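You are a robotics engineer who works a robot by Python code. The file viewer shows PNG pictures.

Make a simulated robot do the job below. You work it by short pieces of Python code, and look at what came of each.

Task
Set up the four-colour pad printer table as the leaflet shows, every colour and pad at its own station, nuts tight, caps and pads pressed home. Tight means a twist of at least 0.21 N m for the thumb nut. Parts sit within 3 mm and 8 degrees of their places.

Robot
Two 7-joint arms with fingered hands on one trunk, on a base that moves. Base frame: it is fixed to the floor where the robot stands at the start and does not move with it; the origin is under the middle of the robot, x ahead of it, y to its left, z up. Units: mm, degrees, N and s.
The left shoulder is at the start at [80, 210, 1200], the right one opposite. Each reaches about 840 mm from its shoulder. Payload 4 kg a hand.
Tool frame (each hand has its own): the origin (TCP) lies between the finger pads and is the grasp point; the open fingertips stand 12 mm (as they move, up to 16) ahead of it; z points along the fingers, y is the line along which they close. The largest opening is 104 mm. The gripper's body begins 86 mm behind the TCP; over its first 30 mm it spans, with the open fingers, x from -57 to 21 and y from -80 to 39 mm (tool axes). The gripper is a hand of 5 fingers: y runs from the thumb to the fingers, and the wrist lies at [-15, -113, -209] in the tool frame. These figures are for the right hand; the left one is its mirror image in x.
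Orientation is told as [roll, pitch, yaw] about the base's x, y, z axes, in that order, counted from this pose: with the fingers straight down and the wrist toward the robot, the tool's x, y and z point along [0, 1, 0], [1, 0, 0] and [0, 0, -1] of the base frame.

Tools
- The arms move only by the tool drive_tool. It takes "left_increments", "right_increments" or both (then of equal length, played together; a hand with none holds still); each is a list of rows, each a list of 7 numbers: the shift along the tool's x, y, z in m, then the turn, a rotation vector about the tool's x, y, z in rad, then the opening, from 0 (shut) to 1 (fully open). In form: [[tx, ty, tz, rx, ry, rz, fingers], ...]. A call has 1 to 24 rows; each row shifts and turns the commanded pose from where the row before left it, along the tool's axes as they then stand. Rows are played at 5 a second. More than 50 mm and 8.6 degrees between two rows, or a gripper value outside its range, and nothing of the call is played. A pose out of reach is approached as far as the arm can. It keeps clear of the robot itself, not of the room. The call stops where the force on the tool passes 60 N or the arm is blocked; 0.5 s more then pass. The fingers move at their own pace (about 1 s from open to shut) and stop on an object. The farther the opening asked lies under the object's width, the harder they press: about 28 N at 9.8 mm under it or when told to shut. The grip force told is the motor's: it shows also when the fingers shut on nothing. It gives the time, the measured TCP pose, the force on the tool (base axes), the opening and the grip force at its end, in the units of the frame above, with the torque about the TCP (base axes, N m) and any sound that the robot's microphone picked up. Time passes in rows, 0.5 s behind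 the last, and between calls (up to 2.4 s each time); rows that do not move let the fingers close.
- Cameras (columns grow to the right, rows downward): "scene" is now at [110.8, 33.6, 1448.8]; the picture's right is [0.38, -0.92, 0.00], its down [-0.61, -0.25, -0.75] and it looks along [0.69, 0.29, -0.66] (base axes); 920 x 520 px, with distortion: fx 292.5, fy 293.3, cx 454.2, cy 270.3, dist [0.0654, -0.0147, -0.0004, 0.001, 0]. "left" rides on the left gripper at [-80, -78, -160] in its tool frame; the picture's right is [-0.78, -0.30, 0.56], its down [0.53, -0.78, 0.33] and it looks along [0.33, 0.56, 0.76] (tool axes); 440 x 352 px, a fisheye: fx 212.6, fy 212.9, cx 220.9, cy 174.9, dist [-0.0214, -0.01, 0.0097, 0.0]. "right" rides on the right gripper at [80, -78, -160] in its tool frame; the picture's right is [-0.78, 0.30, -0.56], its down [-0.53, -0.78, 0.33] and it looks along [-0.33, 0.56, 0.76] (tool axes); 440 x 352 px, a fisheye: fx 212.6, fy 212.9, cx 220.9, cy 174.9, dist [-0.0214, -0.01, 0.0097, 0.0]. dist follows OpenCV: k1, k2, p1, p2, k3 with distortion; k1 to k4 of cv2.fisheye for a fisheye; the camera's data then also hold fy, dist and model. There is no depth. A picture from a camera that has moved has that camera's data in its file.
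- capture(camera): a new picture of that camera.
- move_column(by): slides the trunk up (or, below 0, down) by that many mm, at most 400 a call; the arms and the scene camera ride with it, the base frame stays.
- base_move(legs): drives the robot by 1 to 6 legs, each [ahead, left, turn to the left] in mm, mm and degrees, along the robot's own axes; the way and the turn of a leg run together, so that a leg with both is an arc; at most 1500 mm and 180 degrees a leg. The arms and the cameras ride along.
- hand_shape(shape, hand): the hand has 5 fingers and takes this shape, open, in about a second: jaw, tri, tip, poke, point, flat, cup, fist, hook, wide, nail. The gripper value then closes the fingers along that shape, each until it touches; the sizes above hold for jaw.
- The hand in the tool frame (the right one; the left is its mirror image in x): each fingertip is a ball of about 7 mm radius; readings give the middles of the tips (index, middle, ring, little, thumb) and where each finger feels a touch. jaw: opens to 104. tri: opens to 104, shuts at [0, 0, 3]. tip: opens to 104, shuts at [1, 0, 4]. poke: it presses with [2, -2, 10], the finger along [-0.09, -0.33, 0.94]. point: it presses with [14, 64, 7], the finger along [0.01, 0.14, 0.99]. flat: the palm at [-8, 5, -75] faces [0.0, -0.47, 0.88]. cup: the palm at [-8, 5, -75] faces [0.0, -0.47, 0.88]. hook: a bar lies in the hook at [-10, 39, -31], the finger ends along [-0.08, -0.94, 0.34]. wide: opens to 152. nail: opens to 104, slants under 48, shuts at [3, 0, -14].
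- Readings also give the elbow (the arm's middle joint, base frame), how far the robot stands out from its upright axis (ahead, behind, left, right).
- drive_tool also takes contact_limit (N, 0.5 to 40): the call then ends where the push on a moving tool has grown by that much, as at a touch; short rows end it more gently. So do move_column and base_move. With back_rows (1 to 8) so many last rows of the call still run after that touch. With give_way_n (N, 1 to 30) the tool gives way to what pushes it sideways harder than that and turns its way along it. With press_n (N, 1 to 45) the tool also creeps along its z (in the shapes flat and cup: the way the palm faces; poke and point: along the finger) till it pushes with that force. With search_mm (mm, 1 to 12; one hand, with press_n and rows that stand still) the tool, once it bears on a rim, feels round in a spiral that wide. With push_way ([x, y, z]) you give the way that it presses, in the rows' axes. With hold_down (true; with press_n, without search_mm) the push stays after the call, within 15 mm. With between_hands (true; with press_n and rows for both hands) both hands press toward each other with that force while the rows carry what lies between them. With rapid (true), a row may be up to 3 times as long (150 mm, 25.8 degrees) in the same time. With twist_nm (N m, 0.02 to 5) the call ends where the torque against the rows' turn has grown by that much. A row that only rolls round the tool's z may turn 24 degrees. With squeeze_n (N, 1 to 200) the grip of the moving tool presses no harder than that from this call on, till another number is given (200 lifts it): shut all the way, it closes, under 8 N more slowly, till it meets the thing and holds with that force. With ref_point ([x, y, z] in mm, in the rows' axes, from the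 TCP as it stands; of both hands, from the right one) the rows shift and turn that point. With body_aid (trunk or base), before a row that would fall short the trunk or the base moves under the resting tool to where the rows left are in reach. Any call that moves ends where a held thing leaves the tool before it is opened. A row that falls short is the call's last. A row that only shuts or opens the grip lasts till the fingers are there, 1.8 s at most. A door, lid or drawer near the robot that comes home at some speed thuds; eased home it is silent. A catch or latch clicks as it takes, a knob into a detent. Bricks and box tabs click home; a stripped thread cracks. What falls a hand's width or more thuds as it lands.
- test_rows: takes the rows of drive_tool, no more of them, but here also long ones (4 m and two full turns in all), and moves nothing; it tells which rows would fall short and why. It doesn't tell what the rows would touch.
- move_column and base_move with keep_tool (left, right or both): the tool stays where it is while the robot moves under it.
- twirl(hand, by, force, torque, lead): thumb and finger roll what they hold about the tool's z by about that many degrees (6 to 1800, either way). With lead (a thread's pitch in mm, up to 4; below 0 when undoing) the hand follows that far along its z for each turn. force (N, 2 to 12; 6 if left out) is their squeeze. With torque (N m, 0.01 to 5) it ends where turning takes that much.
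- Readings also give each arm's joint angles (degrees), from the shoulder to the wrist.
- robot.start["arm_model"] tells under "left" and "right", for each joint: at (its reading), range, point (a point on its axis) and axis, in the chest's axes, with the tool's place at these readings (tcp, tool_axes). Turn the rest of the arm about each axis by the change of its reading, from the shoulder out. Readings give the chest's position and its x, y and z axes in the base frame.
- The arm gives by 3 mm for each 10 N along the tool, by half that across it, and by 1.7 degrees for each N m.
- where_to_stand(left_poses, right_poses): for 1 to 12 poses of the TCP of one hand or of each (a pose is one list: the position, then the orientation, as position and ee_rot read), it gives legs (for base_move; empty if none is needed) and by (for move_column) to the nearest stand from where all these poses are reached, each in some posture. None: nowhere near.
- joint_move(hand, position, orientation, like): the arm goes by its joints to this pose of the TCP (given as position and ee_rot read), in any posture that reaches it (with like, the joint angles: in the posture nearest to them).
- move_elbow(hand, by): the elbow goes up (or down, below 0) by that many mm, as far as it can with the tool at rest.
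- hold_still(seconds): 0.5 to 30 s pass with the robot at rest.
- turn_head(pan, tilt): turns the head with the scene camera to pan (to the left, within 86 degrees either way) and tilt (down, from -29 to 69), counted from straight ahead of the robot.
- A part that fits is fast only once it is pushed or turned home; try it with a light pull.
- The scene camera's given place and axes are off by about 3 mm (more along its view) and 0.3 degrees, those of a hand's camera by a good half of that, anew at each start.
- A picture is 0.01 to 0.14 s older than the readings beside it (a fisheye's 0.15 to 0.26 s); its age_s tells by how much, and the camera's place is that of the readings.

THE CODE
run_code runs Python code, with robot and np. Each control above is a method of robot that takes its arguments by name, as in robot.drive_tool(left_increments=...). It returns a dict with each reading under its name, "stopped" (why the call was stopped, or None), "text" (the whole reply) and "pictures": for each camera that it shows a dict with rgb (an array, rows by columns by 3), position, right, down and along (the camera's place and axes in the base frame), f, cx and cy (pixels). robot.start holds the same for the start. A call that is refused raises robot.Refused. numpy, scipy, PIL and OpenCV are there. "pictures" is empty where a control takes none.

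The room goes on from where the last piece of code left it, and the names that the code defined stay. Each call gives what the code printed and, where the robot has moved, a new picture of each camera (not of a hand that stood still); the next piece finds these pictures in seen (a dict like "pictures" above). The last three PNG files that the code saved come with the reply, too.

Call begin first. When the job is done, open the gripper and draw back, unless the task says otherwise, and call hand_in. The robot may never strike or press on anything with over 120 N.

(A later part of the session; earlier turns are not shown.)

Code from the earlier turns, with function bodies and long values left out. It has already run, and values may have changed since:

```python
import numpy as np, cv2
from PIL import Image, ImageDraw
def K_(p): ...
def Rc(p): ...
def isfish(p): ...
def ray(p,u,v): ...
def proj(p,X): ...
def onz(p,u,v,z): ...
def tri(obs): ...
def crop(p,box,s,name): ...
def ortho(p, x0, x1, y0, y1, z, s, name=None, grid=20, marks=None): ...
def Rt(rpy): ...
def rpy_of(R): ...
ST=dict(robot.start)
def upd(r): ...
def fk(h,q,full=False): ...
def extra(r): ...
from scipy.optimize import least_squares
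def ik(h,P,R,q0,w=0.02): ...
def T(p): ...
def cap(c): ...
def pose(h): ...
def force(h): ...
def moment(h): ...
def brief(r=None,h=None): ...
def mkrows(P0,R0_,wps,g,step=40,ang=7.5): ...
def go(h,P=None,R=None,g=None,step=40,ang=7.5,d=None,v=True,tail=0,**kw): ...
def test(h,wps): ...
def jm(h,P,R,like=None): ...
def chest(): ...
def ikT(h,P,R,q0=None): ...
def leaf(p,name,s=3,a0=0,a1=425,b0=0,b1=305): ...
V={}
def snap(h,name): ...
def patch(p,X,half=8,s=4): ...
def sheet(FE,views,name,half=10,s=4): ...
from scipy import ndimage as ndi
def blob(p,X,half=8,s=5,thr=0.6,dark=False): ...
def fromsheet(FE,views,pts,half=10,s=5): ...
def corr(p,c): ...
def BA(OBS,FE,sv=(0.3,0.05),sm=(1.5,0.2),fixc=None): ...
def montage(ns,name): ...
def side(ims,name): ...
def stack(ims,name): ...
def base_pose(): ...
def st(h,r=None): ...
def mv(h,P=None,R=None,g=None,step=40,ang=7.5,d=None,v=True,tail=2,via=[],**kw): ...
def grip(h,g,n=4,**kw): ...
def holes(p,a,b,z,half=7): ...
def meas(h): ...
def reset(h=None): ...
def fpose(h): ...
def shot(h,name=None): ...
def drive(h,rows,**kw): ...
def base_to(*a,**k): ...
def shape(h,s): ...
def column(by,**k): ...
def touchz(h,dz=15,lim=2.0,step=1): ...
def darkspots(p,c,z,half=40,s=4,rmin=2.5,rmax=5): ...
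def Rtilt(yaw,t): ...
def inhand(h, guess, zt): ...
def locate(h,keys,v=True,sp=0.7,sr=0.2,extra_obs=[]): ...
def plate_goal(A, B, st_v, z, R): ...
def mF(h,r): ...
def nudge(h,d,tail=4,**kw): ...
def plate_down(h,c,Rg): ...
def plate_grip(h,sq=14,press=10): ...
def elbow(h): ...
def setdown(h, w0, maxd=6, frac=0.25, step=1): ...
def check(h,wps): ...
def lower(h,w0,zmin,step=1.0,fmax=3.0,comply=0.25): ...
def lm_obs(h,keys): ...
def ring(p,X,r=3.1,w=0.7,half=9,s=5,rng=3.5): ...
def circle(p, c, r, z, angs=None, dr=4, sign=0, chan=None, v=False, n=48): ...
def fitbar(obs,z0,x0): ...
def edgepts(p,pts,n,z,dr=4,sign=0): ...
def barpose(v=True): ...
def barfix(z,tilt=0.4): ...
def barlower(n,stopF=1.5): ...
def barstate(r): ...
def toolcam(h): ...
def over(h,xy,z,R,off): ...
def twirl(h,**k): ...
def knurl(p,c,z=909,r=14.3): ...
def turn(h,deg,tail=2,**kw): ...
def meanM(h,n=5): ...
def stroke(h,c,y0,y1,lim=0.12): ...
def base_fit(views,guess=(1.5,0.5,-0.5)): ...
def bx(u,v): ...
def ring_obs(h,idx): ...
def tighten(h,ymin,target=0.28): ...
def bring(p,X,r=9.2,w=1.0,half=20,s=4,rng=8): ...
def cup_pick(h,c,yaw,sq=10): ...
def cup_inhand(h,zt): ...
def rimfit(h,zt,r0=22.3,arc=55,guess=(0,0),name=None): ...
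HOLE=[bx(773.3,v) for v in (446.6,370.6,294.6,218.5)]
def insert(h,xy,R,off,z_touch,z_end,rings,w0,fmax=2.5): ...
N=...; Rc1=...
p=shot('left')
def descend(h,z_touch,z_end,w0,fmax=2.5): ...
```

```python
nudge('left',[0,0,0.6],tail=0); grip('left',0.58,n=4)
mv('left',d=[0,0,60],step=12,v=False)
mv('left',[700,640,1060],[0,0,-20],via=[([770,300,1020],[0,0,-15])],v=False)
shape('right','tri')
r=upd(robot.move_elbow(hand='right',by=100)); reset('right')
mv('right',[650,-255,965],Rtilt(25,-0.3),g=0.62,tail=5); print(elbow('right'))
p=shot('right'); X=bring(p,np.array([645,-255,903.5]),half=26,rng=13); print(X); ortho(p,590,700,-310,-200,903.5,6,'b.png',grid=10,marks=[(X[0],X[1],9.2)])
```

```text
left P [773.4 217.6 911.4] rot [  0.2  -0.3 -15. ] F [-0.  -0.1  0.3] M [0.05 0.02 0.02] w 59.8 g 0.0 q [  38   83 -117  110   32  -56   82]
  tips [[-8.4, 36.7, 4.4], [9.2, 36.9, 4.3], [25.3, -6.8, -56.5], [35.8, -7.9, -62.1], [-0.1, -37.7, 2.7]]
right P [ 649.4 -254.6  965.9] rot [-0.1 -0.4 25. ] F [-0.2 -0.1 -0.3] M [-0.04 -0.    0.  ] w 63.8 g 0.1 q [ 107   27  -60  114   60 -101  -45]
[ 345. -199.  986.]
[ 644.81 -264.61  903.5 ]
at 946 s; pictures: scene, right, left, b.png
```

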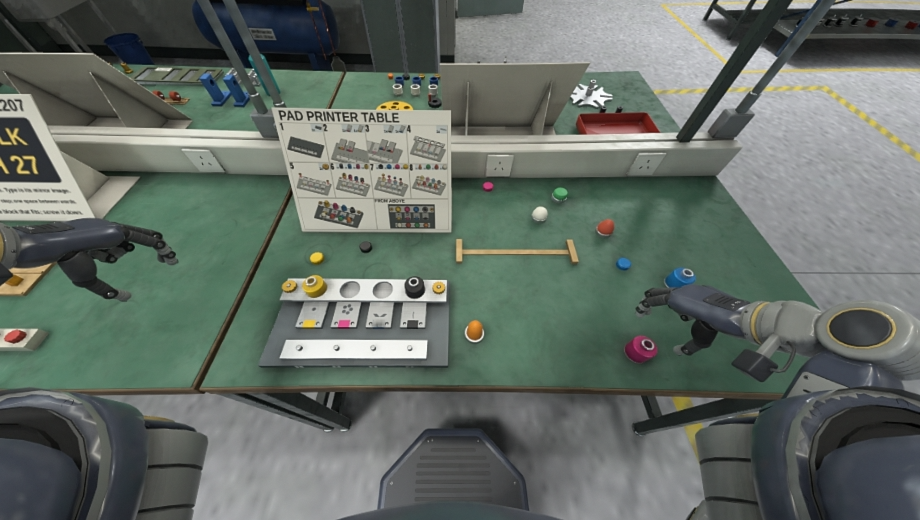

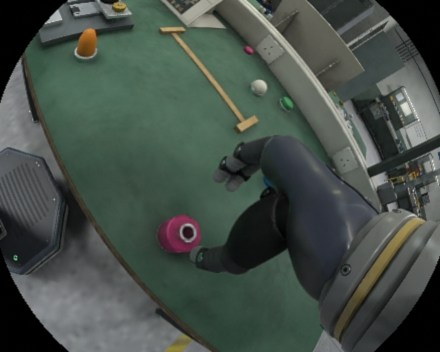

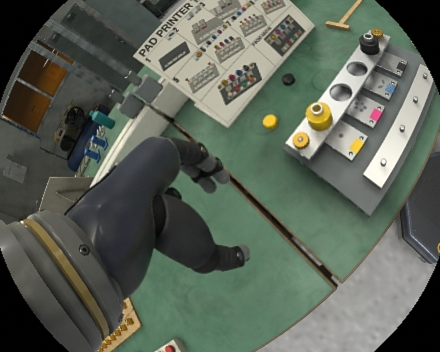

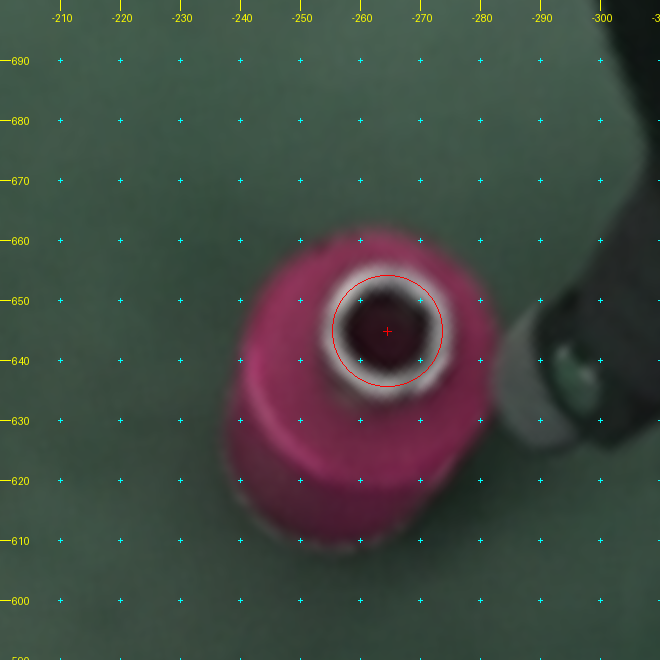

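```python
N=cup_pick('right',X,25)
if N is not False:
    Rc1=Rtilt(15,-0.3)
    via=[([660,-255,960],Rtilt(25,-.3)),([800,60,990],Rc1),([825,330,990],Rc1)]
    if check('right',via+[([775,371,910],Rc1)]):
        r=mv('right',[HOLE[1][0]+45,HOLE[1][1],947],Rc1,via=via,step=25,tail=5); print(elbow('right'))
        locate('right',[],extra_obs=ring_obs('right',[1,2,3,4,5]))
        p=shot('right'); c,_=circle(p,HOLE[1],23.2,893.5,v=True,dr=3)
        N=cup_inhand('right',N[2]); rim=rimfit('right',N[2]+53.5,r0=21.8,name='a.png')
```

```text
neck [ 645.3 -264.   903.5]
right P [ 646.2 -264.4  885. ] rot [-0.  -0.3 25. ] F [ 0.1 -0.  -0.1] M [0.02 0.   0.02] w 63.8 g 0.1 q [  99   10  -44  106   44 -100  -66]
neck in tool [  1.   -2.2 -18.5]
right P [ 644.5 -264.9  884.8] rot [-0.1 -0.4 25. ] F [0.3 0.1 0.3] M [-0.01  0.04 -0.02] w 37.7 g 7.2 q [  96    9  -40  106   44 -101  -67]
  | right_touch: [[6.7, 21.6, 3.8], [-6.2, 21.7, 4.6], -, -, [0.0, -22.9, 3.4]]
  tips [[8.2, 25.5, 4.6], [-8.6, 24.6, 4.0], [-25.6, -7.0, -62.9], [-36.4, -7.4, -69.1], [0.0, -27.6, 2.3]]
right P [ 644.5 -264.7  900. ] rot [-0.1 -0.4 25. ] F [ 0.3  0.1 -0.8] M [-0.01  0.03  0.  ] w 37.2 g 10.1 q [  92   10  -36  108   44 -103  -66]
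  | right_touch: [[6.9, 21.2, 4.0], [-6.0, 20.8, 3.7], -, -, [0.4, -23.0, 3.3]]
neck in tool [  0.96  -0.6  -18.48]
right P [818.  373.2 948.5] rot [ 0.1 -0.4 15.4] F [ 0.2  0.4 -1.3] M [-0.01 -0.01  0.01] w 37.2 g 9.8 q [-32  61 -50  52  12 -76  57]
  | right_touch: [[6.7, 21.0, 3.6], [-5.6, 21.2, 3.5], -, -, [1.5, -22.9, 2.9]]
[ 622.   43. 1099.]
locate [ 1.19  1.2  -0.2   0.08 -0.11 -0.07] res [ 0.  -0.1  0.1 -0.1 -0.2  0.1  0.   0.   0.1 -0.2]
circle [775.52 371.28] r 23.59 mad 0.11
neck in tool [  2.19  -1.35 -18.48]
rim in tool [-0.84 -0.02 35.02] mad 0.28
at 962 s; pictures: scene, right, a.png
```

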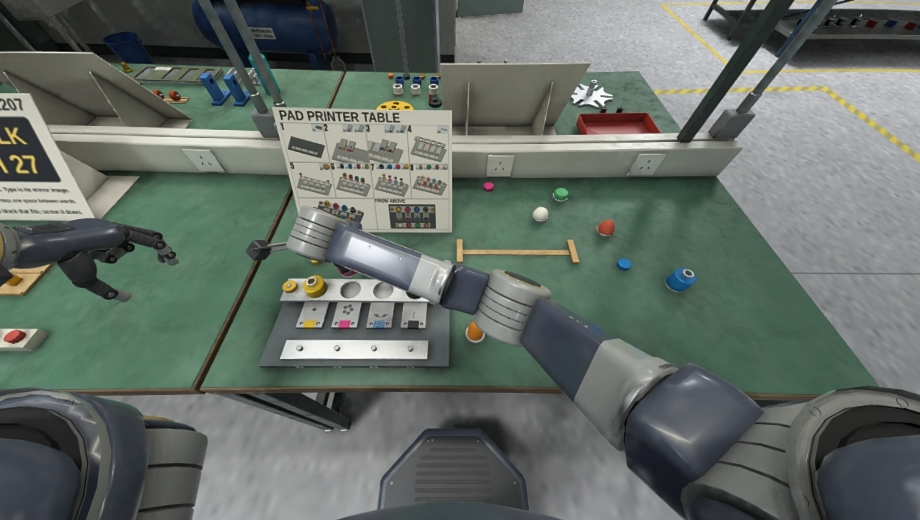

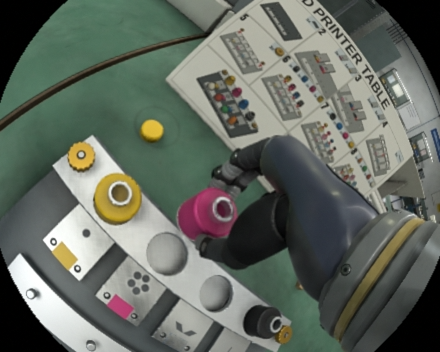

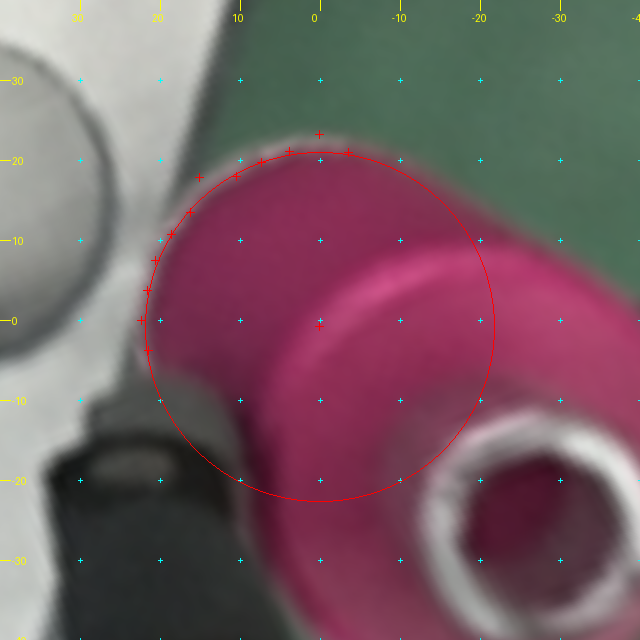

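```python
def insert(h,xy,R,off,z_touch,z_end,rings,w0,fmax=2.5):
    mv(h,over(h,xy,z_touch+6,R,off),R,step=8,tail=4,v=False)
    locate(h,[],v=False,extra_obs=ring_obs(h,rings))
    mv(h,over(h,xy,z_touch+2,R,off),R,step=2,tail=3,v=False)
    locate(h,[],v=False,extra_obs=ring_obs(h,rings)); P,Rr=fpose(h); e=xy-(P+Rr@off)[:2]; print('err',e.round(2),P.round(1))
    nudge(h,[e[0]*.7,e[1]*.7,0],tail=0)
    descend(h,z_touch,z_end,w0,fmax)
HOLE[1]=np.array([775.4,371.2])
insert('right',HOLE[1],Rc1,np.array([0.9,-0.9,35]),928.5,911,[1,2,3,4,5],1.3)
```

```text
err [ 0.32 -0.54] [776. 371. 930.]
[776.  370.  929.5] [-0.2 -0.  -1.6]
[775.9 369.6 928.6] [-0.1 -0.  -1.3]
[775.8 369.4 927.7] [-0.  -0.7 -1.4]
[775.7 369.5 926.6] [ 0.2  0.  -1.5]
[775.7 369.2 925.6] [-0.2 -0.  -1.5]
[775.6 369.  924.8] [ 0.2 -0.1 -1.3]
[775.8 368.9 923.7] [-0.2 -0.2 -1.5]
[775.5 368.7 921.6] [ 0.4 -0.  -1.6]
[775.5 368.9 919.9] [ 0.1 -0.5 -1.6]
[775.5 369.1 917.7] [ 0.3 -0.2 -1.4]
[775.4 368.9 915.8] [-0.1  0.1 -1.6]
[775.4 368.9 913.9] [-0.1 -0.5 -1.6]
[775.3 369.  913. ] [ 0.2 -0.4 -1.8]
[775.4 369.1 912.1] [ 0.1 -0.4 -1.4]
[775.5 369.2 911.3] [ 0.7 -0.8  1.1]
[776.  369.  910.7] [-0.1 -0.1  1.9]
at 979 s; pictures: scene, right
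```

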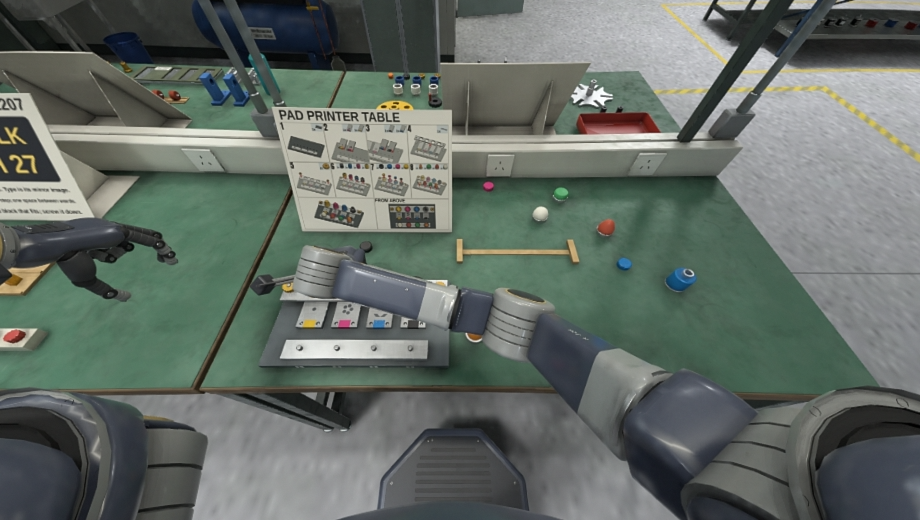

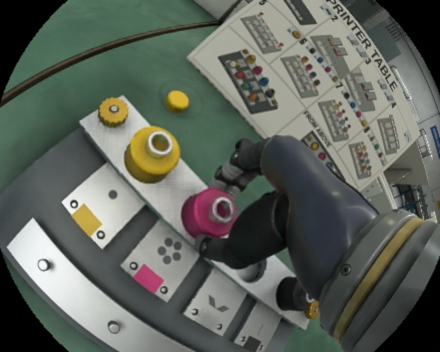

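```python
nudge('right',[0,0,0.6],tail=0); grip('right',0.58,n=4)
mv('right',d=[0,0,70],step=12,v=False)
mv('right',[822,-405,965],Rtilt(10,-0.3),g=0.62,via=[([780,100,1000],[0,0,15]),([810,-350,1000],[0,0,10])],tail=5); print(elbow('right'))
p=shot('right'); X=bring(p,np.array([820,-410,903.5]),half=26,rng=13); print(X); ortho(p,770,900,-460,-280,903.5,5,'b.png',grid=10,marks=[(X[0],X[1],9.2)])
```

```text
right P [776.  369.  911.3] rot [ 0.  -0.3 14.9] F [ 0.  -0.1  0.5] M [-0.01  0.   -0.01] w 60.8 g 0.1 q [-32  54 -54  59   8 -78  63]
  tips [[9.2, 37.3, 3.6], [-7.9, 36.8, 4.1], [-24.9, -7.6, -56.6], [-37.1, -7.9, -61.5], [0.4, -37.9, 2.6]]
right P [ 822.7 -406.3  965.6] rot [ 0.  -0.5  9.9] F [-0.2 -0.1  0.2] M [ 0.   -0.02  0.01] w 65.8 g 0.0 q [ 66  50 -30  66  51 -83 -43]
[ 484. -287. 1052.]
[ 819.7  -417.17  903.5 ]
at 989 s; pictures: scene, right, b.png
```

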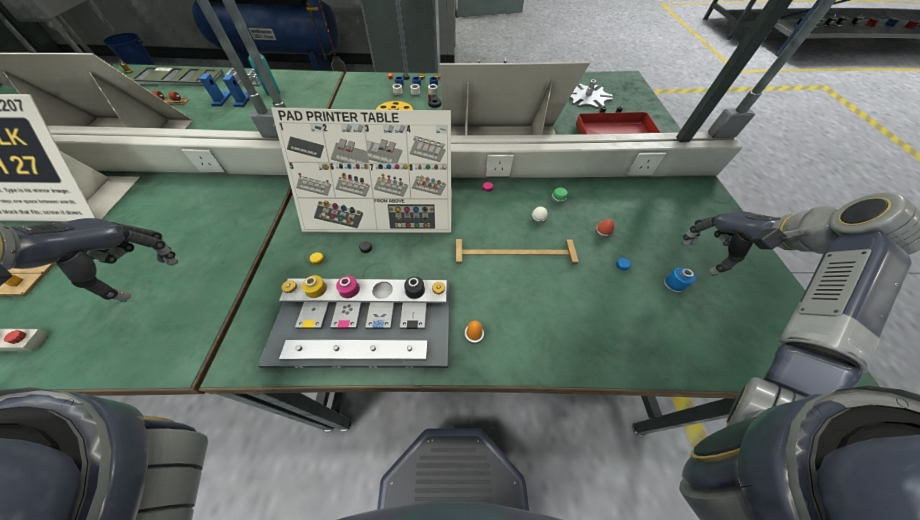

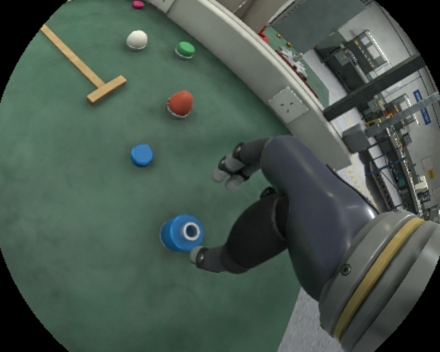

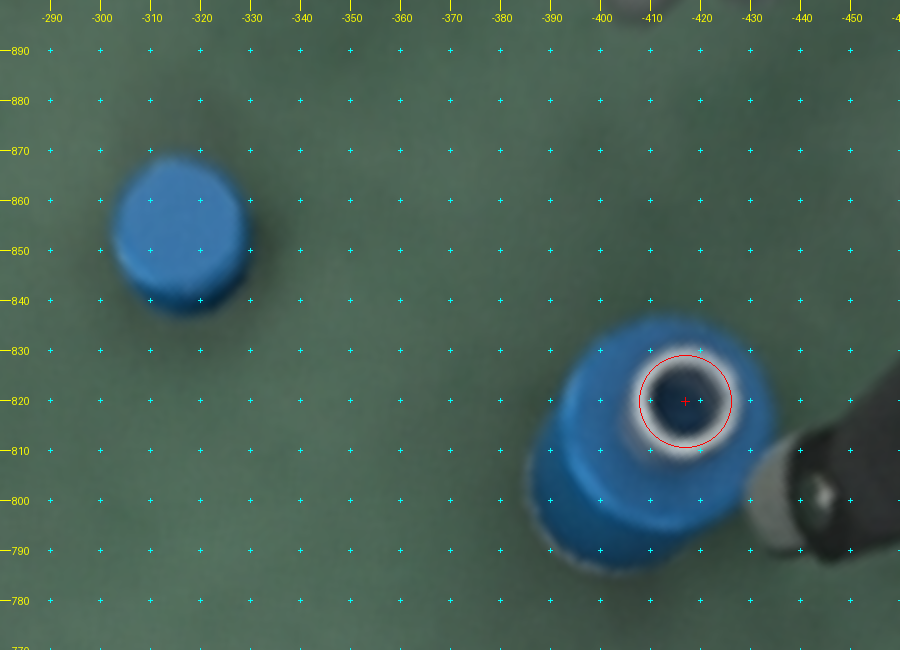

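```python
N=cup_pick('right',X,10)
if N is not False:
    Rc1=Rtilt(10,-0.3)
    via=[([820,-400,960],Rc1),([825,60,990],Rc1),([825,280,990],Rc1)]
    if check('right',via+[([775,295,910],Rc1)]):
        r=mv('right',[HOLE[2][0]+45,HOLE[2][1],947],Rc1,via=via,step=25,tail=5); print(elbow('right'))
        locate('right',[],extra_obs=ring_obs('right',[2,3,4,5,6,7]))
        p=shot('right'); c,_=circle(p,HOLE[2],23.2,893.5,v=True,dr=3)
        N=cup_inhand('right',N[2]); rim=rimfit('right',N[2]+53.5,r0=22,name='a.png')
```

```text
neck [ 819.6 -417.1  903.5]
right P [ 819.8 -416.8  885. ] rot [-0.  -0.4 10. ] F [-0.3  0.2 -0.2] M [-0.01  0.01  0.  ] w 65.8 g 0.1 q [ 66  46 -32  57  51 -73 -52]
neck in tool [ -1.2  -0.9 -18.5]
right P [ 818.9 -418.   884.9] rot [-0.  -0.5 10. ] F [0.1 0.2 0.1] M [-0.01 -0.03  0.02] w 37.3 g 10.0 q [ 66  46 -32  57  51 -73 -52]
  | right_touch: [[6.9, 21.0, 3.3], [-6.7, 20.3, 4.4], -, -, [0.6, -23.0, 2.5]]
  tips [[9.2, 25.1, 3.9], [-9.2, 25.3, 3.9], [-25.3, -7.2, -63.5], [-36.4, -8.3, -69.4], [-0.2, -28.8, 2.0]]
right P [ 818.7 -417.8  900. ] rot [ 0.  -0.5 10. ] F [-0.1 -0.2 -1.4] M [-0.01  0.    0.02] w 37.7 g 9.7 q [ 67  46 -32  59  51 -75 -50]
  | right_touch: [[7.7, 19.8, 3.7], [-6.9, 20.7, 4.0], -, -, [1.2, -23.2, 3.1]]
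neck in tool [  0.11  -1.25 -18.54]
right P [817.9 297.  945.1] rot [-0.   0.   9.9] F [-0.  -0.  -1.3] M [-0.    0.04  0.  ] w 36.1 g 9.9 q [-20  52 -52  70   8 -85  58]
  | right_touch: [[7.2, 21.1, 4.0], [-7.3, 19.1, 3.5], -, -, [1.2, -22.6, 3.4]]
[ 623.  -14. 1067.]
locate [ 0.6   0.21  0.02 -0.11 -0.04 -0.01] res [ 0.1  0.1  0.  -0.  -0.3 -0.2 -0.1 -0.1  0.2  0.2  0.1 -0. ]
circle [774.68 295.14] r 23.50 mad 0.12
neck in tool [  0.03  -1.59 -18.54]
rim in tool [-2.17 -0.96 34.96] mad 0.44
at 1005 s; pictures: scene, right, a.png
```

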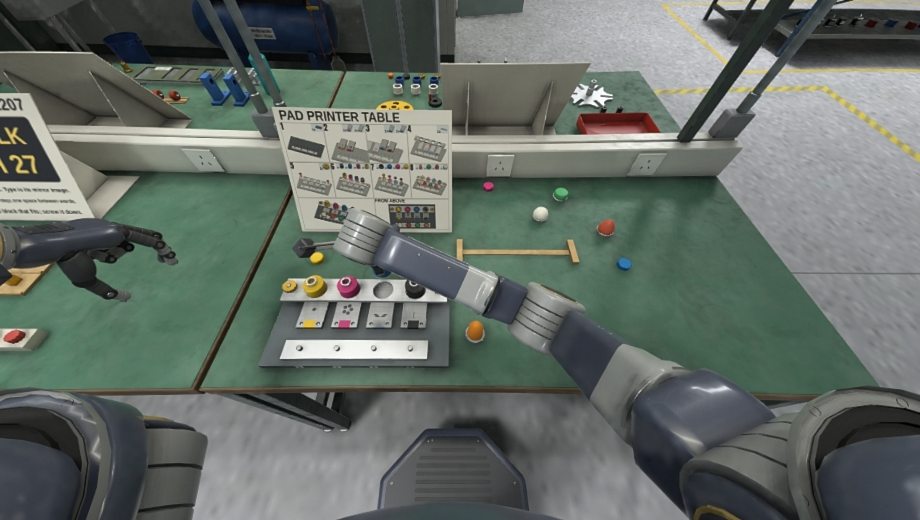

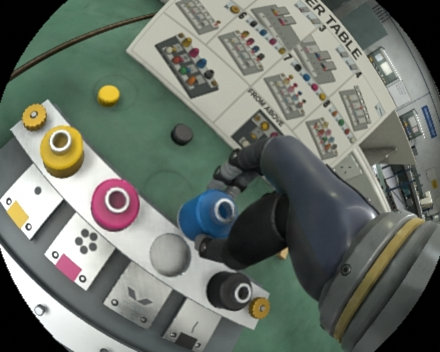

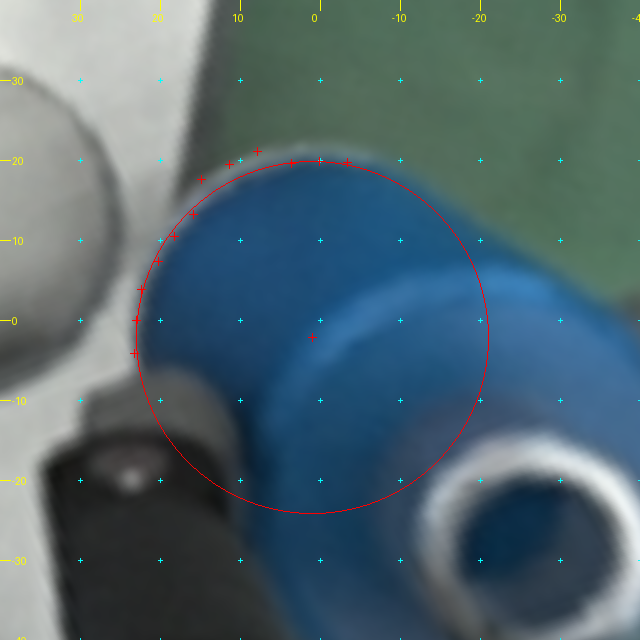

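```python
HOLE[2]=np.array([774.6,295.1])
insert('right',HOLE[2],Rc1,np.array([0.1,-1.7,35]),928.5,911,[2,3,4,5,6,7],1.3)
if fpose('right')[0][2]<912.5:
    nudge('right',[0,0,0.6],tail=0); grip('right',0.58,n=4)
    mv('right',d=[0,0,70],step=12,v=False)
    locate('right',[],extra_obs=ring_obs('right',[2,3,4,5,6,7]))
    p=shot('right','cups1'); ortho(p,730,820,130,530,929.5,3.5,'b.png',grid=10,marks=[(*h_,9.2) for h_ in HOLE])
    for h_ in HOLE: print(bring(p,np.array([*h_,929.5]),rng=5).round(1),h_)
```

```text
err [-0.91  0.08] [777.  295.2 930.5]
[776.1 294.9 929.8] [-0.2 -0.2 -1.3]
[775.9 294.8 928.8] [-0.1 -0.4 -1.6]
[776.  294.6 927.6] [-0.1  0.5 -1.6]
[776.1 294.3 926.7] [-0.3  0.2 -1.1]
[775.9 294.2 925.8] [-0.4  0.3 -1.2]
[775.9 294.2 924.9] [ 0.1 -0.2 -1.4]
[776.  293.9 924. ] [ 0.4  0.1 -1.4]
[775.8 293.9 922. ] [-0.2  0.5 -0.8]
[775.9 293.9 920. ] [-0.3 -0.4 -1.3]
[775.7 294.  918. ] [-0.   0.  -1.3]
[775.6 294.1 915.8] [-0.5 -0.4 -1.3]
[775.6 294.2 913.8] [-0.3  0.2 -1.5]
[775.4 294.2 912.8] [ 0.4  0.3 -1.6]
[775.2 294.2 912.1] [-0.3 -0.1 -0.8]
[775.2 294.4 911. ] [0.  0.3 0.4]
[775.2 294.6 910.1] [0.6 0.1 1.1]
[775.2 294.8 909.3] [-0.  -0.4  3.1]
right P [775.2 295.  910.2] rot [-0.1 -0.4  9.9] F [-0.1  0.1  0.1] M [-0.02 -0.02  0.01] w 61.3 g 0.1 q [-20  46 -56  75   4 -86  63]
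  tips [[7.6, 36.8, 3.8], [-8.5, 36.8, 3.9], [-25.2, -7.1, -54.4], [-35.9, -8.7, -62.1], [-0.7, -39.5, 2.3]]
locate [ 0.55  0.34 -0.41  0.04 -0.12  0.04] res [ 0.1  0.1 -0.2  0.1  0.  -0.1 -0.  -0.2  0.1  0.1 -0.1 -0.1]
[776.1 446.2 929.5] [776.3 446.9]
[774.9 370.6 929.5] [775.4 371.2]
[773.9 294.2 929.5] [774.6 295.1]
[775.  216.4 929.5] [773.8 218.4]
at 1026 s; pictures: scene, right, b.png
```

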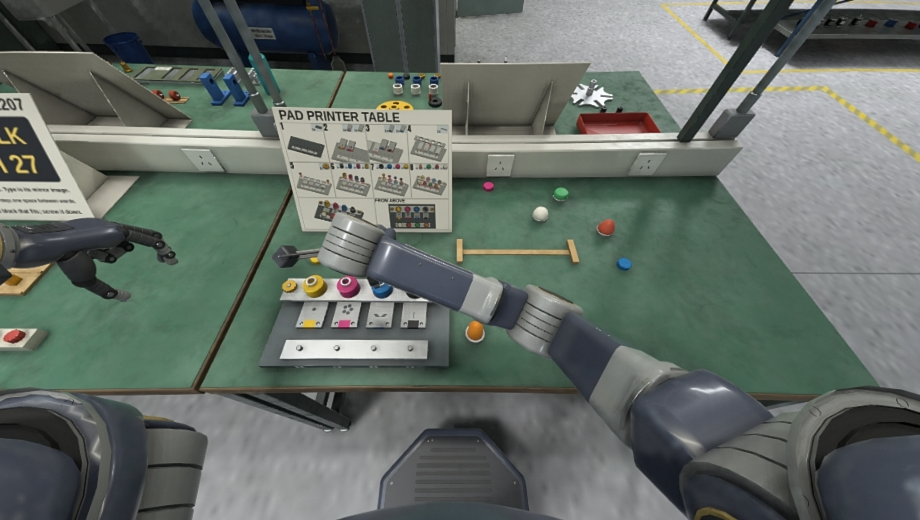

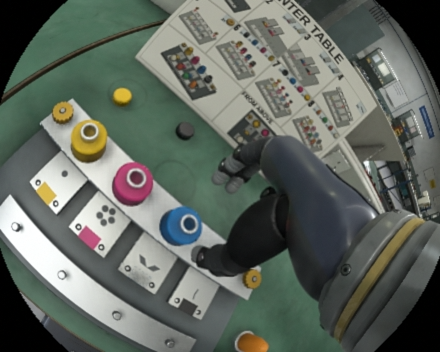

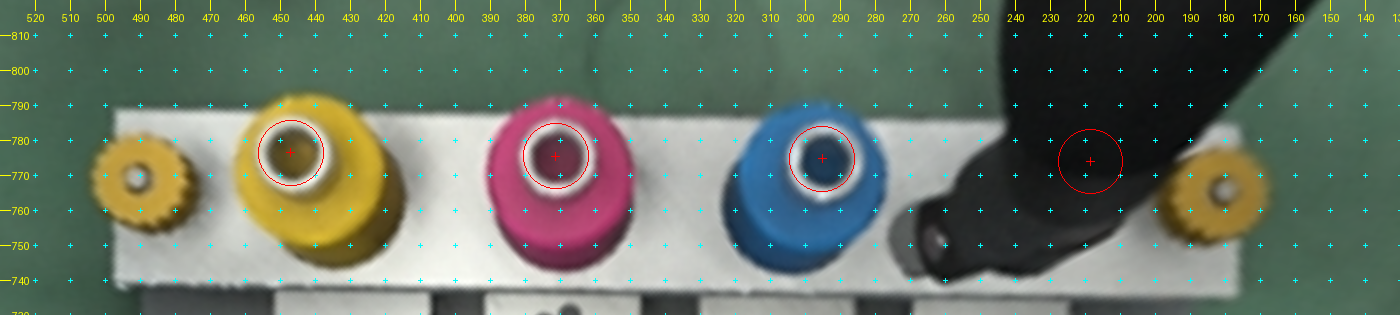

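```python
mv('right',[878,-313,960],Rtilt(10,-0.3),g=0.45,via=[([790,100,1010],[0,0,12]),([860,-280,1000],[0,0,10])],tail=5,v=False); shot('right','p1')
mv('right',[878,-313,900],Rtilt(10,-0.3),tail=5,step=15); p=shot('right','p2')
crop(p,(150,160,270,280),8,'a.png')
side([ortho(V[n],850,905,-340,-285,864,6,grid=10) for n in['p1','p2','r6','c3','f1']],'b.png')
```

```text
right P [ 878.1 -312.7  899.8] rot [ 0.2 -0.2 10.1] F [0.2 0.1 0.3] M [ 0.02  0.   -0.01] w 46.4 g 0.1 q [ 55  42 -32  67  42 -72 -35]
at 1032 s; pictures: scene, right, a.png, b.png
```

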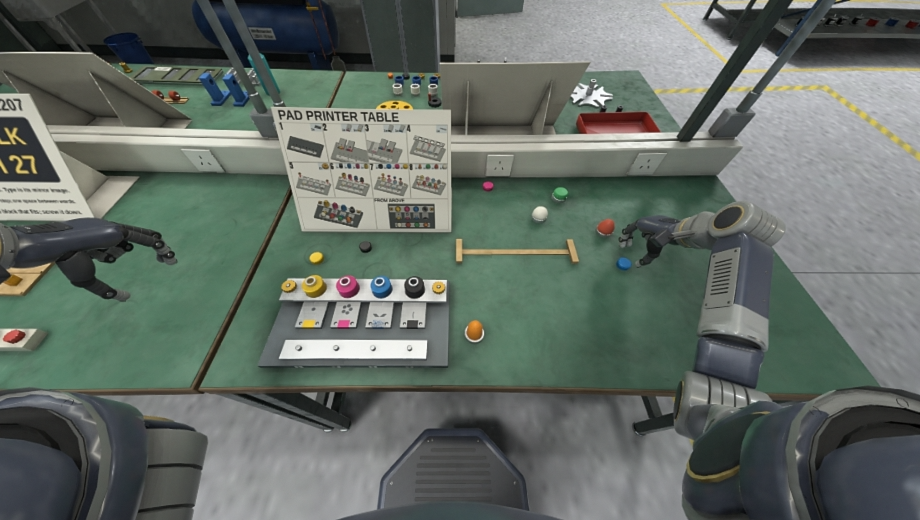

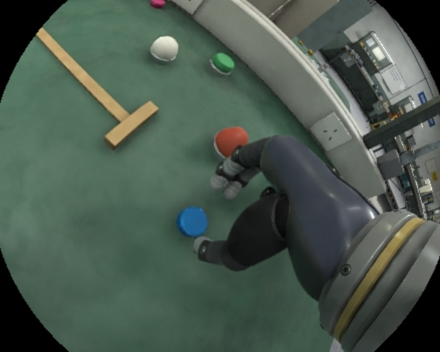

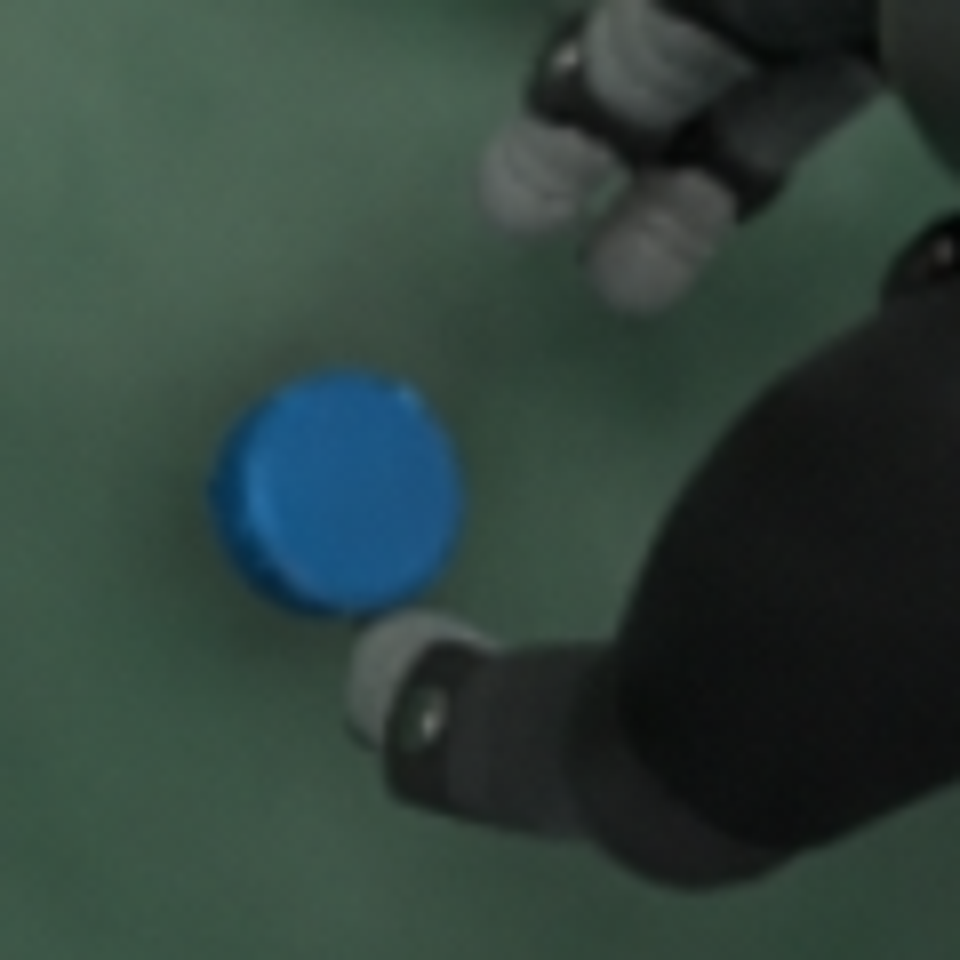

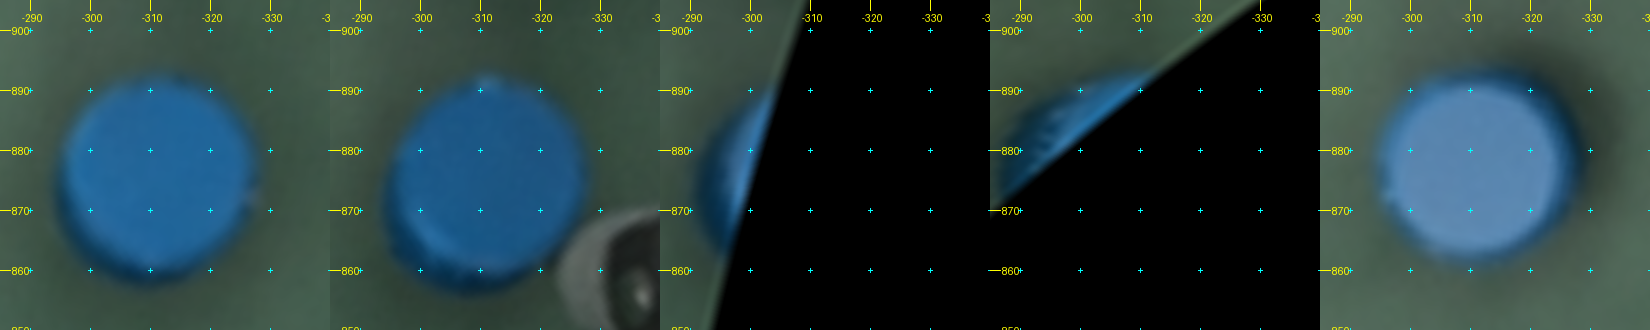

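```python
Rp=Rtilt(10,-0.4)
mv('right',[877,-311,886],Rp,g=0.0,squeeze_n=3,tail=5,v=False)
touchz('right',20,2.0)
mv('right',d=[0,0,8],v=False)
mv('right',[877,-311,884],Rp,g=0.46,tail=5,v=False)
def capfit(p,c,z,r0=16,name=None,arcs=None):
    # silhouette fit: the far arc belongs to the top edge
    o=p['position']; a0=np.degrees(np.arctan2(c[1]-o[1],c[0]-o[0])); cen=np.array(c[:2],float); img=p['rgb'].astype(np.float32)
    for it in range(2):
        pts=[]; rs=np.arange(r0-3,r0+3.01,.1)
        for a in np.radians(a0+(np.linspace(-85,85,35) if arcs is None else arcs)):
            X=np.c_[cen[0]+rs*np.cos(a),cen[1]+rs*np.sin(a),np.full(len(rs),z)]; uv=proj(p,X)
            val=np.stack([ndi.map_coordinates(img[...,k],[uv[:,1],uv[:,0]],order=1) for k in range(3)],1)
            g=np.linalg.norm(ndi.gaussian_filter1d(val,6,axis=0,order=1,mode='nearest'),axis=1); pts.append(X[np.argmax(g),:2])
        pts=np.array(pts); s=least_squares(lambda x:np.r_[np.hypot(*(pts-x[:2]).T)-x[2],(x[2]-r0)*1.0],[*cen,r0],loss='cauchy',f_scale=.3); cen=s.x[:2]
    print('fit',s.x.round(2),'mad %.2f'%np.median(abs(s.fun)))
    if name: ortho(p,cen[0]-30,cen[0]+30,cen[1]-30,cen[1]+30,z,10,name,grid=5,marks=[tuple(s.x)])
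    return s.x
for n in['p1','p2']: capfit(V[n],(877,-311),862.5)
c=capfit(shot('right'),(877,-311),862.5,name='a.png')
```

```text
right P [ 877.  -311.3  876.9] rot [-0.2 -0.4 10.1] F [0.  0.  1.3] M [0.01 0.02 0.02] w 0.0 g 3.1 q [ 56  40 -34  66  43 -68 -36]
  | stopped in row 13 (right hand): the force on the tool changed by as much as was asked; the commanded pose now lies on the row's line, as far along as the tool got
   [[9.1, 3.9, 3.5], [-8.4, 3.0, 4.1], [-24.2, -5.8, -60.3], [-36.0, -6.7, -66.8], [-0.4, -6.7, 2.9]]
fit [ 876.41 -311.36   15.92] mad 0.19
fit [ 876.96 -312.55   15.2 ] mad 0.19
fit [ 878.35 -313.67   14.39] mad 0.20
at 1039 s; pictures: scene, right, a.png
```

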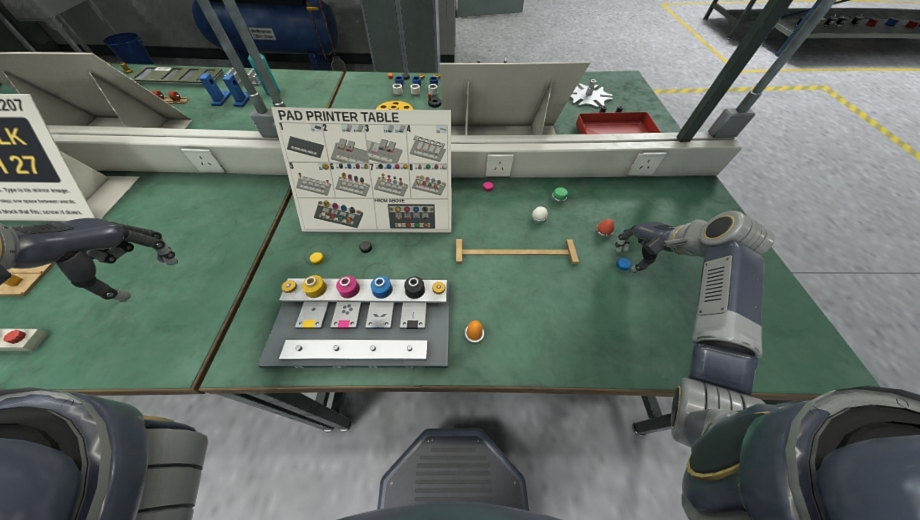

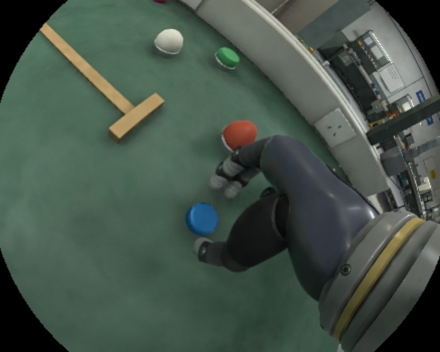

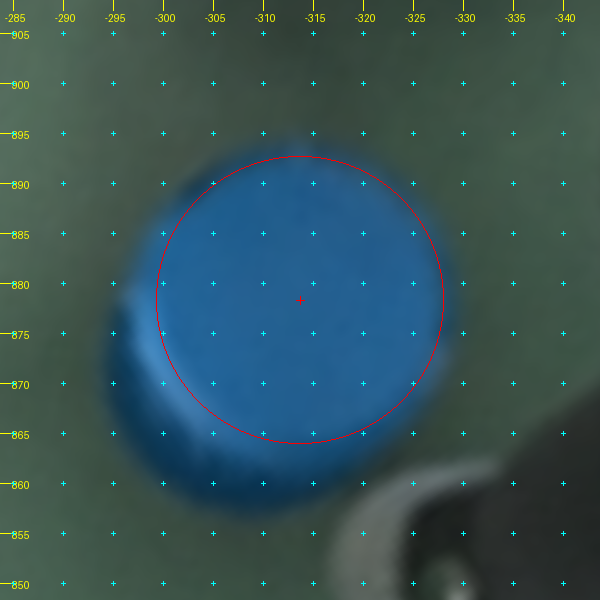

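```python
def sil_pts(q,cen,prof,n=72):
    # silhouette of a convex solid of revolution (axis vertical in q's frame)
    a=np.radians(np.arange(0,360,4.)); P=np.concatenate([np.c_[cen[0]+r*np.cos(a),cen[1]+r*np.sin(a),np.full(len(a),z)] for r,z in prof])
    uv=proj(q,P).astype(np.float32); hull=cv2.convexHull(uv)[:,0,:].astype(float)
    H=np.r_[hull,hull[:1]]; s=np.r_[0,np.cumsum(np.linalg.norm(np.diff(H,axis=0),axis=1))]; t=np.linspace(0,s[-1],n,endpoint=False)
    pts=np.c_[np.interp(t,s,H[:,0]),np.interp(t,s,H[:,1])]; tg=np.roll(pts,-1,0)-np.roll(pts,1,0); nr=np.c_[tg[:,1],-tg[:,0]]; nr/=np.linalg.norm(nr,axis=1)[:,None]
    if np.mean(np.sum(nr*(pts-pts.mean(0)),1))<0: nr=-nr
    return pts,nr
def colmap(img,col):
    a=img.astype(float); R,G,B=a[...,0],a[...,1],a[...,2]; S=R+G+B+30
    return {'blue':(B-(R+G)/2)/S,'magenta':(R+B*.5-1.5*G)/S,'yellow':((R+G)/2-B)/S+(R-G)/S*.5,'black':-np.log(S)*0.3,'red':(R-G)/S,'orange':(R-B)/S,'white':np.log(S)*0.3,'green':(G-(R+B)/2)/S}[col]
def silfit(q,cen,prof,col,name=None,rng=4,v=True):
    m=colmap(q['rgb'],col); cen=np.array(cen[:2],float)
    def sc(c):
        pts,nr=sil_pts(q,c,prof); f=lambda w: ndi.map_coordinates(m,[w[:,1],w[:,0]],order=1)
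        d=f(pts-nr*0.9)-f(pts+nr*0.9); return np.mean(np.clip(d,-.05,0.25))
    for stp,n in [(1.0,rng),(0.25,4)]:
        G=[cen+stp*np.array([i,j]) for i in range(-n,n+1) for j in range(-n,n+1)]; s=[sc(g) for g in G]; cen=G[int(np.argmax(s))]
    if v: print('sil',cen.round(2),'score %.3f'%max(s))
    if name:
        pts,_=sil_pts(q,cen,prof); c=pts.mean(0).astype(int); hw=45; S=9
        I=Image.fromarray(q['rgb']).crop((c[0]-hw,c[1]-hw,c[0]+hw,c[1]+hw)).resize((2*hw*S,2*hw*S),Image.BICUBIC); d=ImageDraw.Draw(I)
        for w in pts: x,y=(w-c+hw+.5)*S; d.ellipse([x-1.5,y-1.5,x+1.5,y+1.5],fill=(255,255,255))
        I.save(name)
    return cen
def CAPP(z0): return [(16,z0),(16,z0+13),(14.3,z0+15)]
def touch_centre(h,r0,n=6):
    out=[]
    for i in range(n):
        r=upd(robot.hold_still(seconds=0.5)); tt=[t_ for t_ in r.get(h+'_touch',[]) if t_ is not None]
        if len(tt)==3:
            tt=np.array(tt); out.append([tt[:2,0].mean()*.5+tt[2,0]*.5,(tt[:2,1].mean()-np.sqrt(r0**2-(np.ptp(tt[:2,0])/2)**2)+tt[2,1]+r0)/2,tt[:,2].mean()])
    print('touch centre',np.mean(out,0).round(2),len(out)); return np.mean(out,0)
def cap_pick(h,c,yaw,col):
    Rp=Rtilt(yaw,-0.4)
    mv(h,[c[0],c[1],884],Rp,g=0.46,tail=4,v=False,step=15)
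    c=silfit(shot(h),c,CAPP(850),col,rng=5)
    r=mv(h,[c[0],c[1],863.3],Rp,step=5,contact_limit=3,tail=2)
    if r['stopped']: return None
    zg=fpose(h)[0][2]
    grip(h,0.1,n=4,squeeze_n=8)
    mv(h,d=[0,0,25],step=5,tail=3,v=False)
    return zg
def cap_inhand(h,zg,col,name='a.png'):
    q,F=toolcam(h); c=silfit(q,(0,0),CAPP(850-zg),col,name=name); return np.array([c[0],-c[1],zg-850])
zg=cap_pick('right',(877,-312),10,'blue')
off=cap_inhand('right',zg,'blue'); print(off); touch_centre('right',16)
```

```text
sil [ 877.25 -313.5 ] score 0.142
right P [ 877.4 -313.4  862.9] rot [ 0.1 -0.4 10.1] F [-0.4 -0.3  0. ] M [ 0.04  0.01 -0.01] w 47.7 g 0.1 q [ 55  39 -34  63  43 -67 -38]
right P [ 877.5 -313.4  862.6] rot [ 0.1 -0.4 10.1] F [ 0.  -0.   0.4] M [-0.01  0.03  0.  ] w 24.0 g 6.3 q [ 55  39 -34  63  43 -67 -38]
  | right_touch: [[8.4, 13.8, 4.5], [-4.5, 12.2, 3.7], -, -, [0.2, -16.9, 2.8]]
  tips [[8.8, 17.8, 4.4], [-8.8, 17.1, 3.7], [-25.2, -6.7, -63.2], [-36.0, -7.2, -67.9], [-0.4, -23.6, 2.4]]
sil [1.   1.25] score 0.116
[ 1.   -1.25 12.88]
touch centre [ 1.04 -1.29  3.76] 6
at 1048 s; pictures: scene, right, a.png
```

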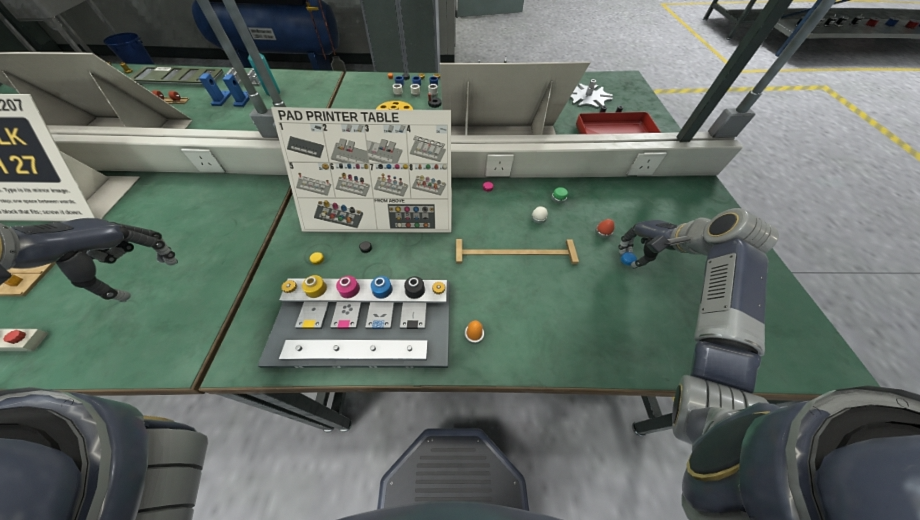

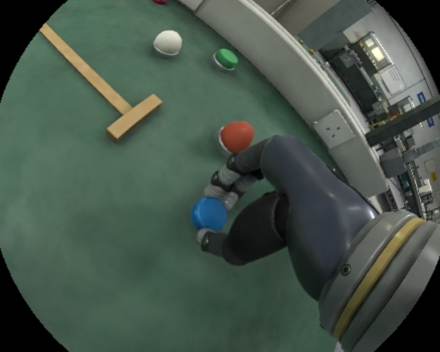

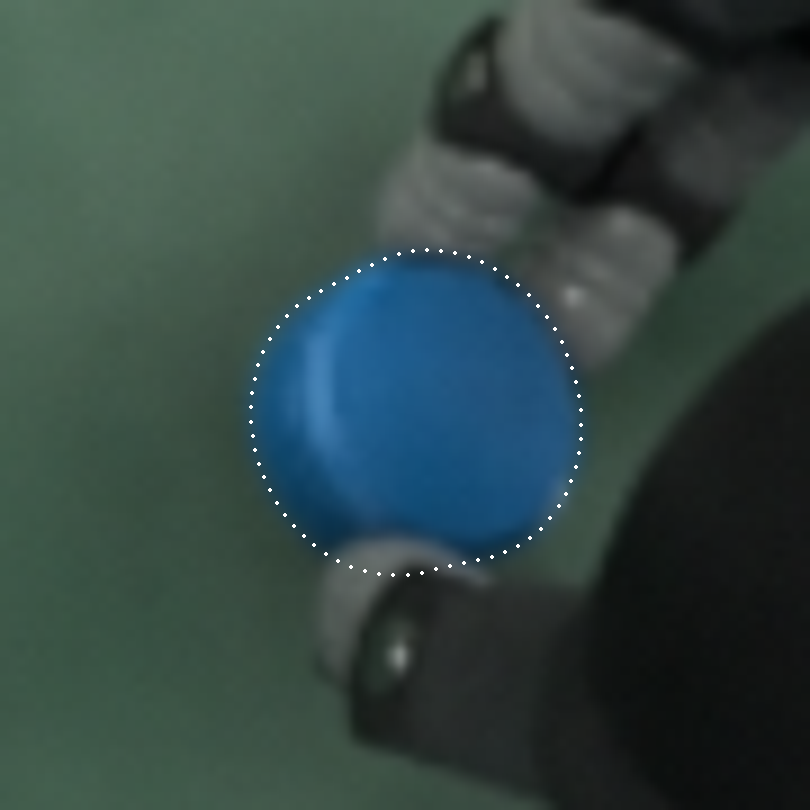

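```python
def cap_place(h,k,yaw,off,rings,via):
    Rp=Rtilt(yaw,-0.4)
    mv(h,[HOLE[k][0]+22,HOLE[k][1],960],Rp,via=via,step=25,tail=5,v=False)
    locate(h,[],extra_obs=ring_obs(h,rings))
    nk=bring(shot(h),np.array([*HOLE[k],929.5]),rng=4); print('neck',nk.round(1))
    tc=touch_centre(h,16,4); o2=np.array([(off[0]+tc[0])/2,(off[1]+tc[1])/2,off[2]])
    zt=929.5+off[2]
    mv(h,over(h,nk,zt+6,Rp,o2),Rp,step=8,tail=4,v=False)
    locate(h,[],v=False,extra_obs=ring_obs(h,rings))
    mv(h,over(h,nk,zt+2,Rp,o2),Rp,step=2,tail=3,v=False)
    locate(h,[],v=False,extra_obs=ring_obs(h,rings)); P,Rr=fpose(h); e=nk[:2]-(P+Rr@o2)[:2]; print('err',e.round(2),P.round(1))
    nudge(h,[e[0]*.7,e[1]*.7,0],tail=0)
    for i in range(18):
        r=nudge(h,[0,0,-1],tail=2); F=mF(h,r); print(round(fpose(h)[0][2]-zt,1),F.round(1),[l for l in r['text'].split('\n') if 'sound' in l or 'click' in l])
        if F[2]>4 or r['stopped']: break
        if np.hypot(F[0],F[1])>0.8: nudge(h,[.3*F[0],.3*F[1],0],tail=0)
    return nk
nk=cap_place('right',2,10,off,[2,3,4,5,6,7],[([870,-290,960],Rp),([810,100,985],Rp),([800,280,980],Rp)])
crop(shot('right'),(150,160,270,280),8,'a.png'); print(ST['text'][-200:])
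```

```text
locate [ 0.6   0.62 -0.35  0.05 -0.12  0.08] res [ 0.1  0.1 -0.2  0.1 -0.1 -0.2  0.1 -0.   0.1  0.  -0.  -0.1]
neck [774.  294.3 929.5]
touch centre [ 0.74 -0.69  3.71] 4
err [-0.6  0.9] [775.6 292.7 944. ]
0.8 [ 0.  -0.1  0.1] []
-0.1 [ 0.1  0.  -0.1] []
-1.0 [-0.  -0.4 -0.4] []
-1.7 [-0.2 -0.7 -0. ] []
-2.2 [-0.   0.1  1.3] []
-2.9 [-0.3 -0.   2.8] []
-3.7 [ 0.8 -0.2  1.9] []
-4.8 [ 0.6 -0.2  0.7] []
-5.8 [ 0.1 -0.2 -0.4] []
-6.8 [ 0.6 -0.8  0.3] []
-7.9 [ 0.8 -0.9  0.6] []
-9.2 [ 0.6 -0.8  0.9] []
-10.1 [-0.  -0.1  0.4] []
-11.1 [0.3 0.2 1.4] []
-11.9 [-0.1  0.5  3.4] []
-12.7 [-0.3 -0.2  4. ] []
taken
at 1075 s; pictures: scene, right, a.png
```

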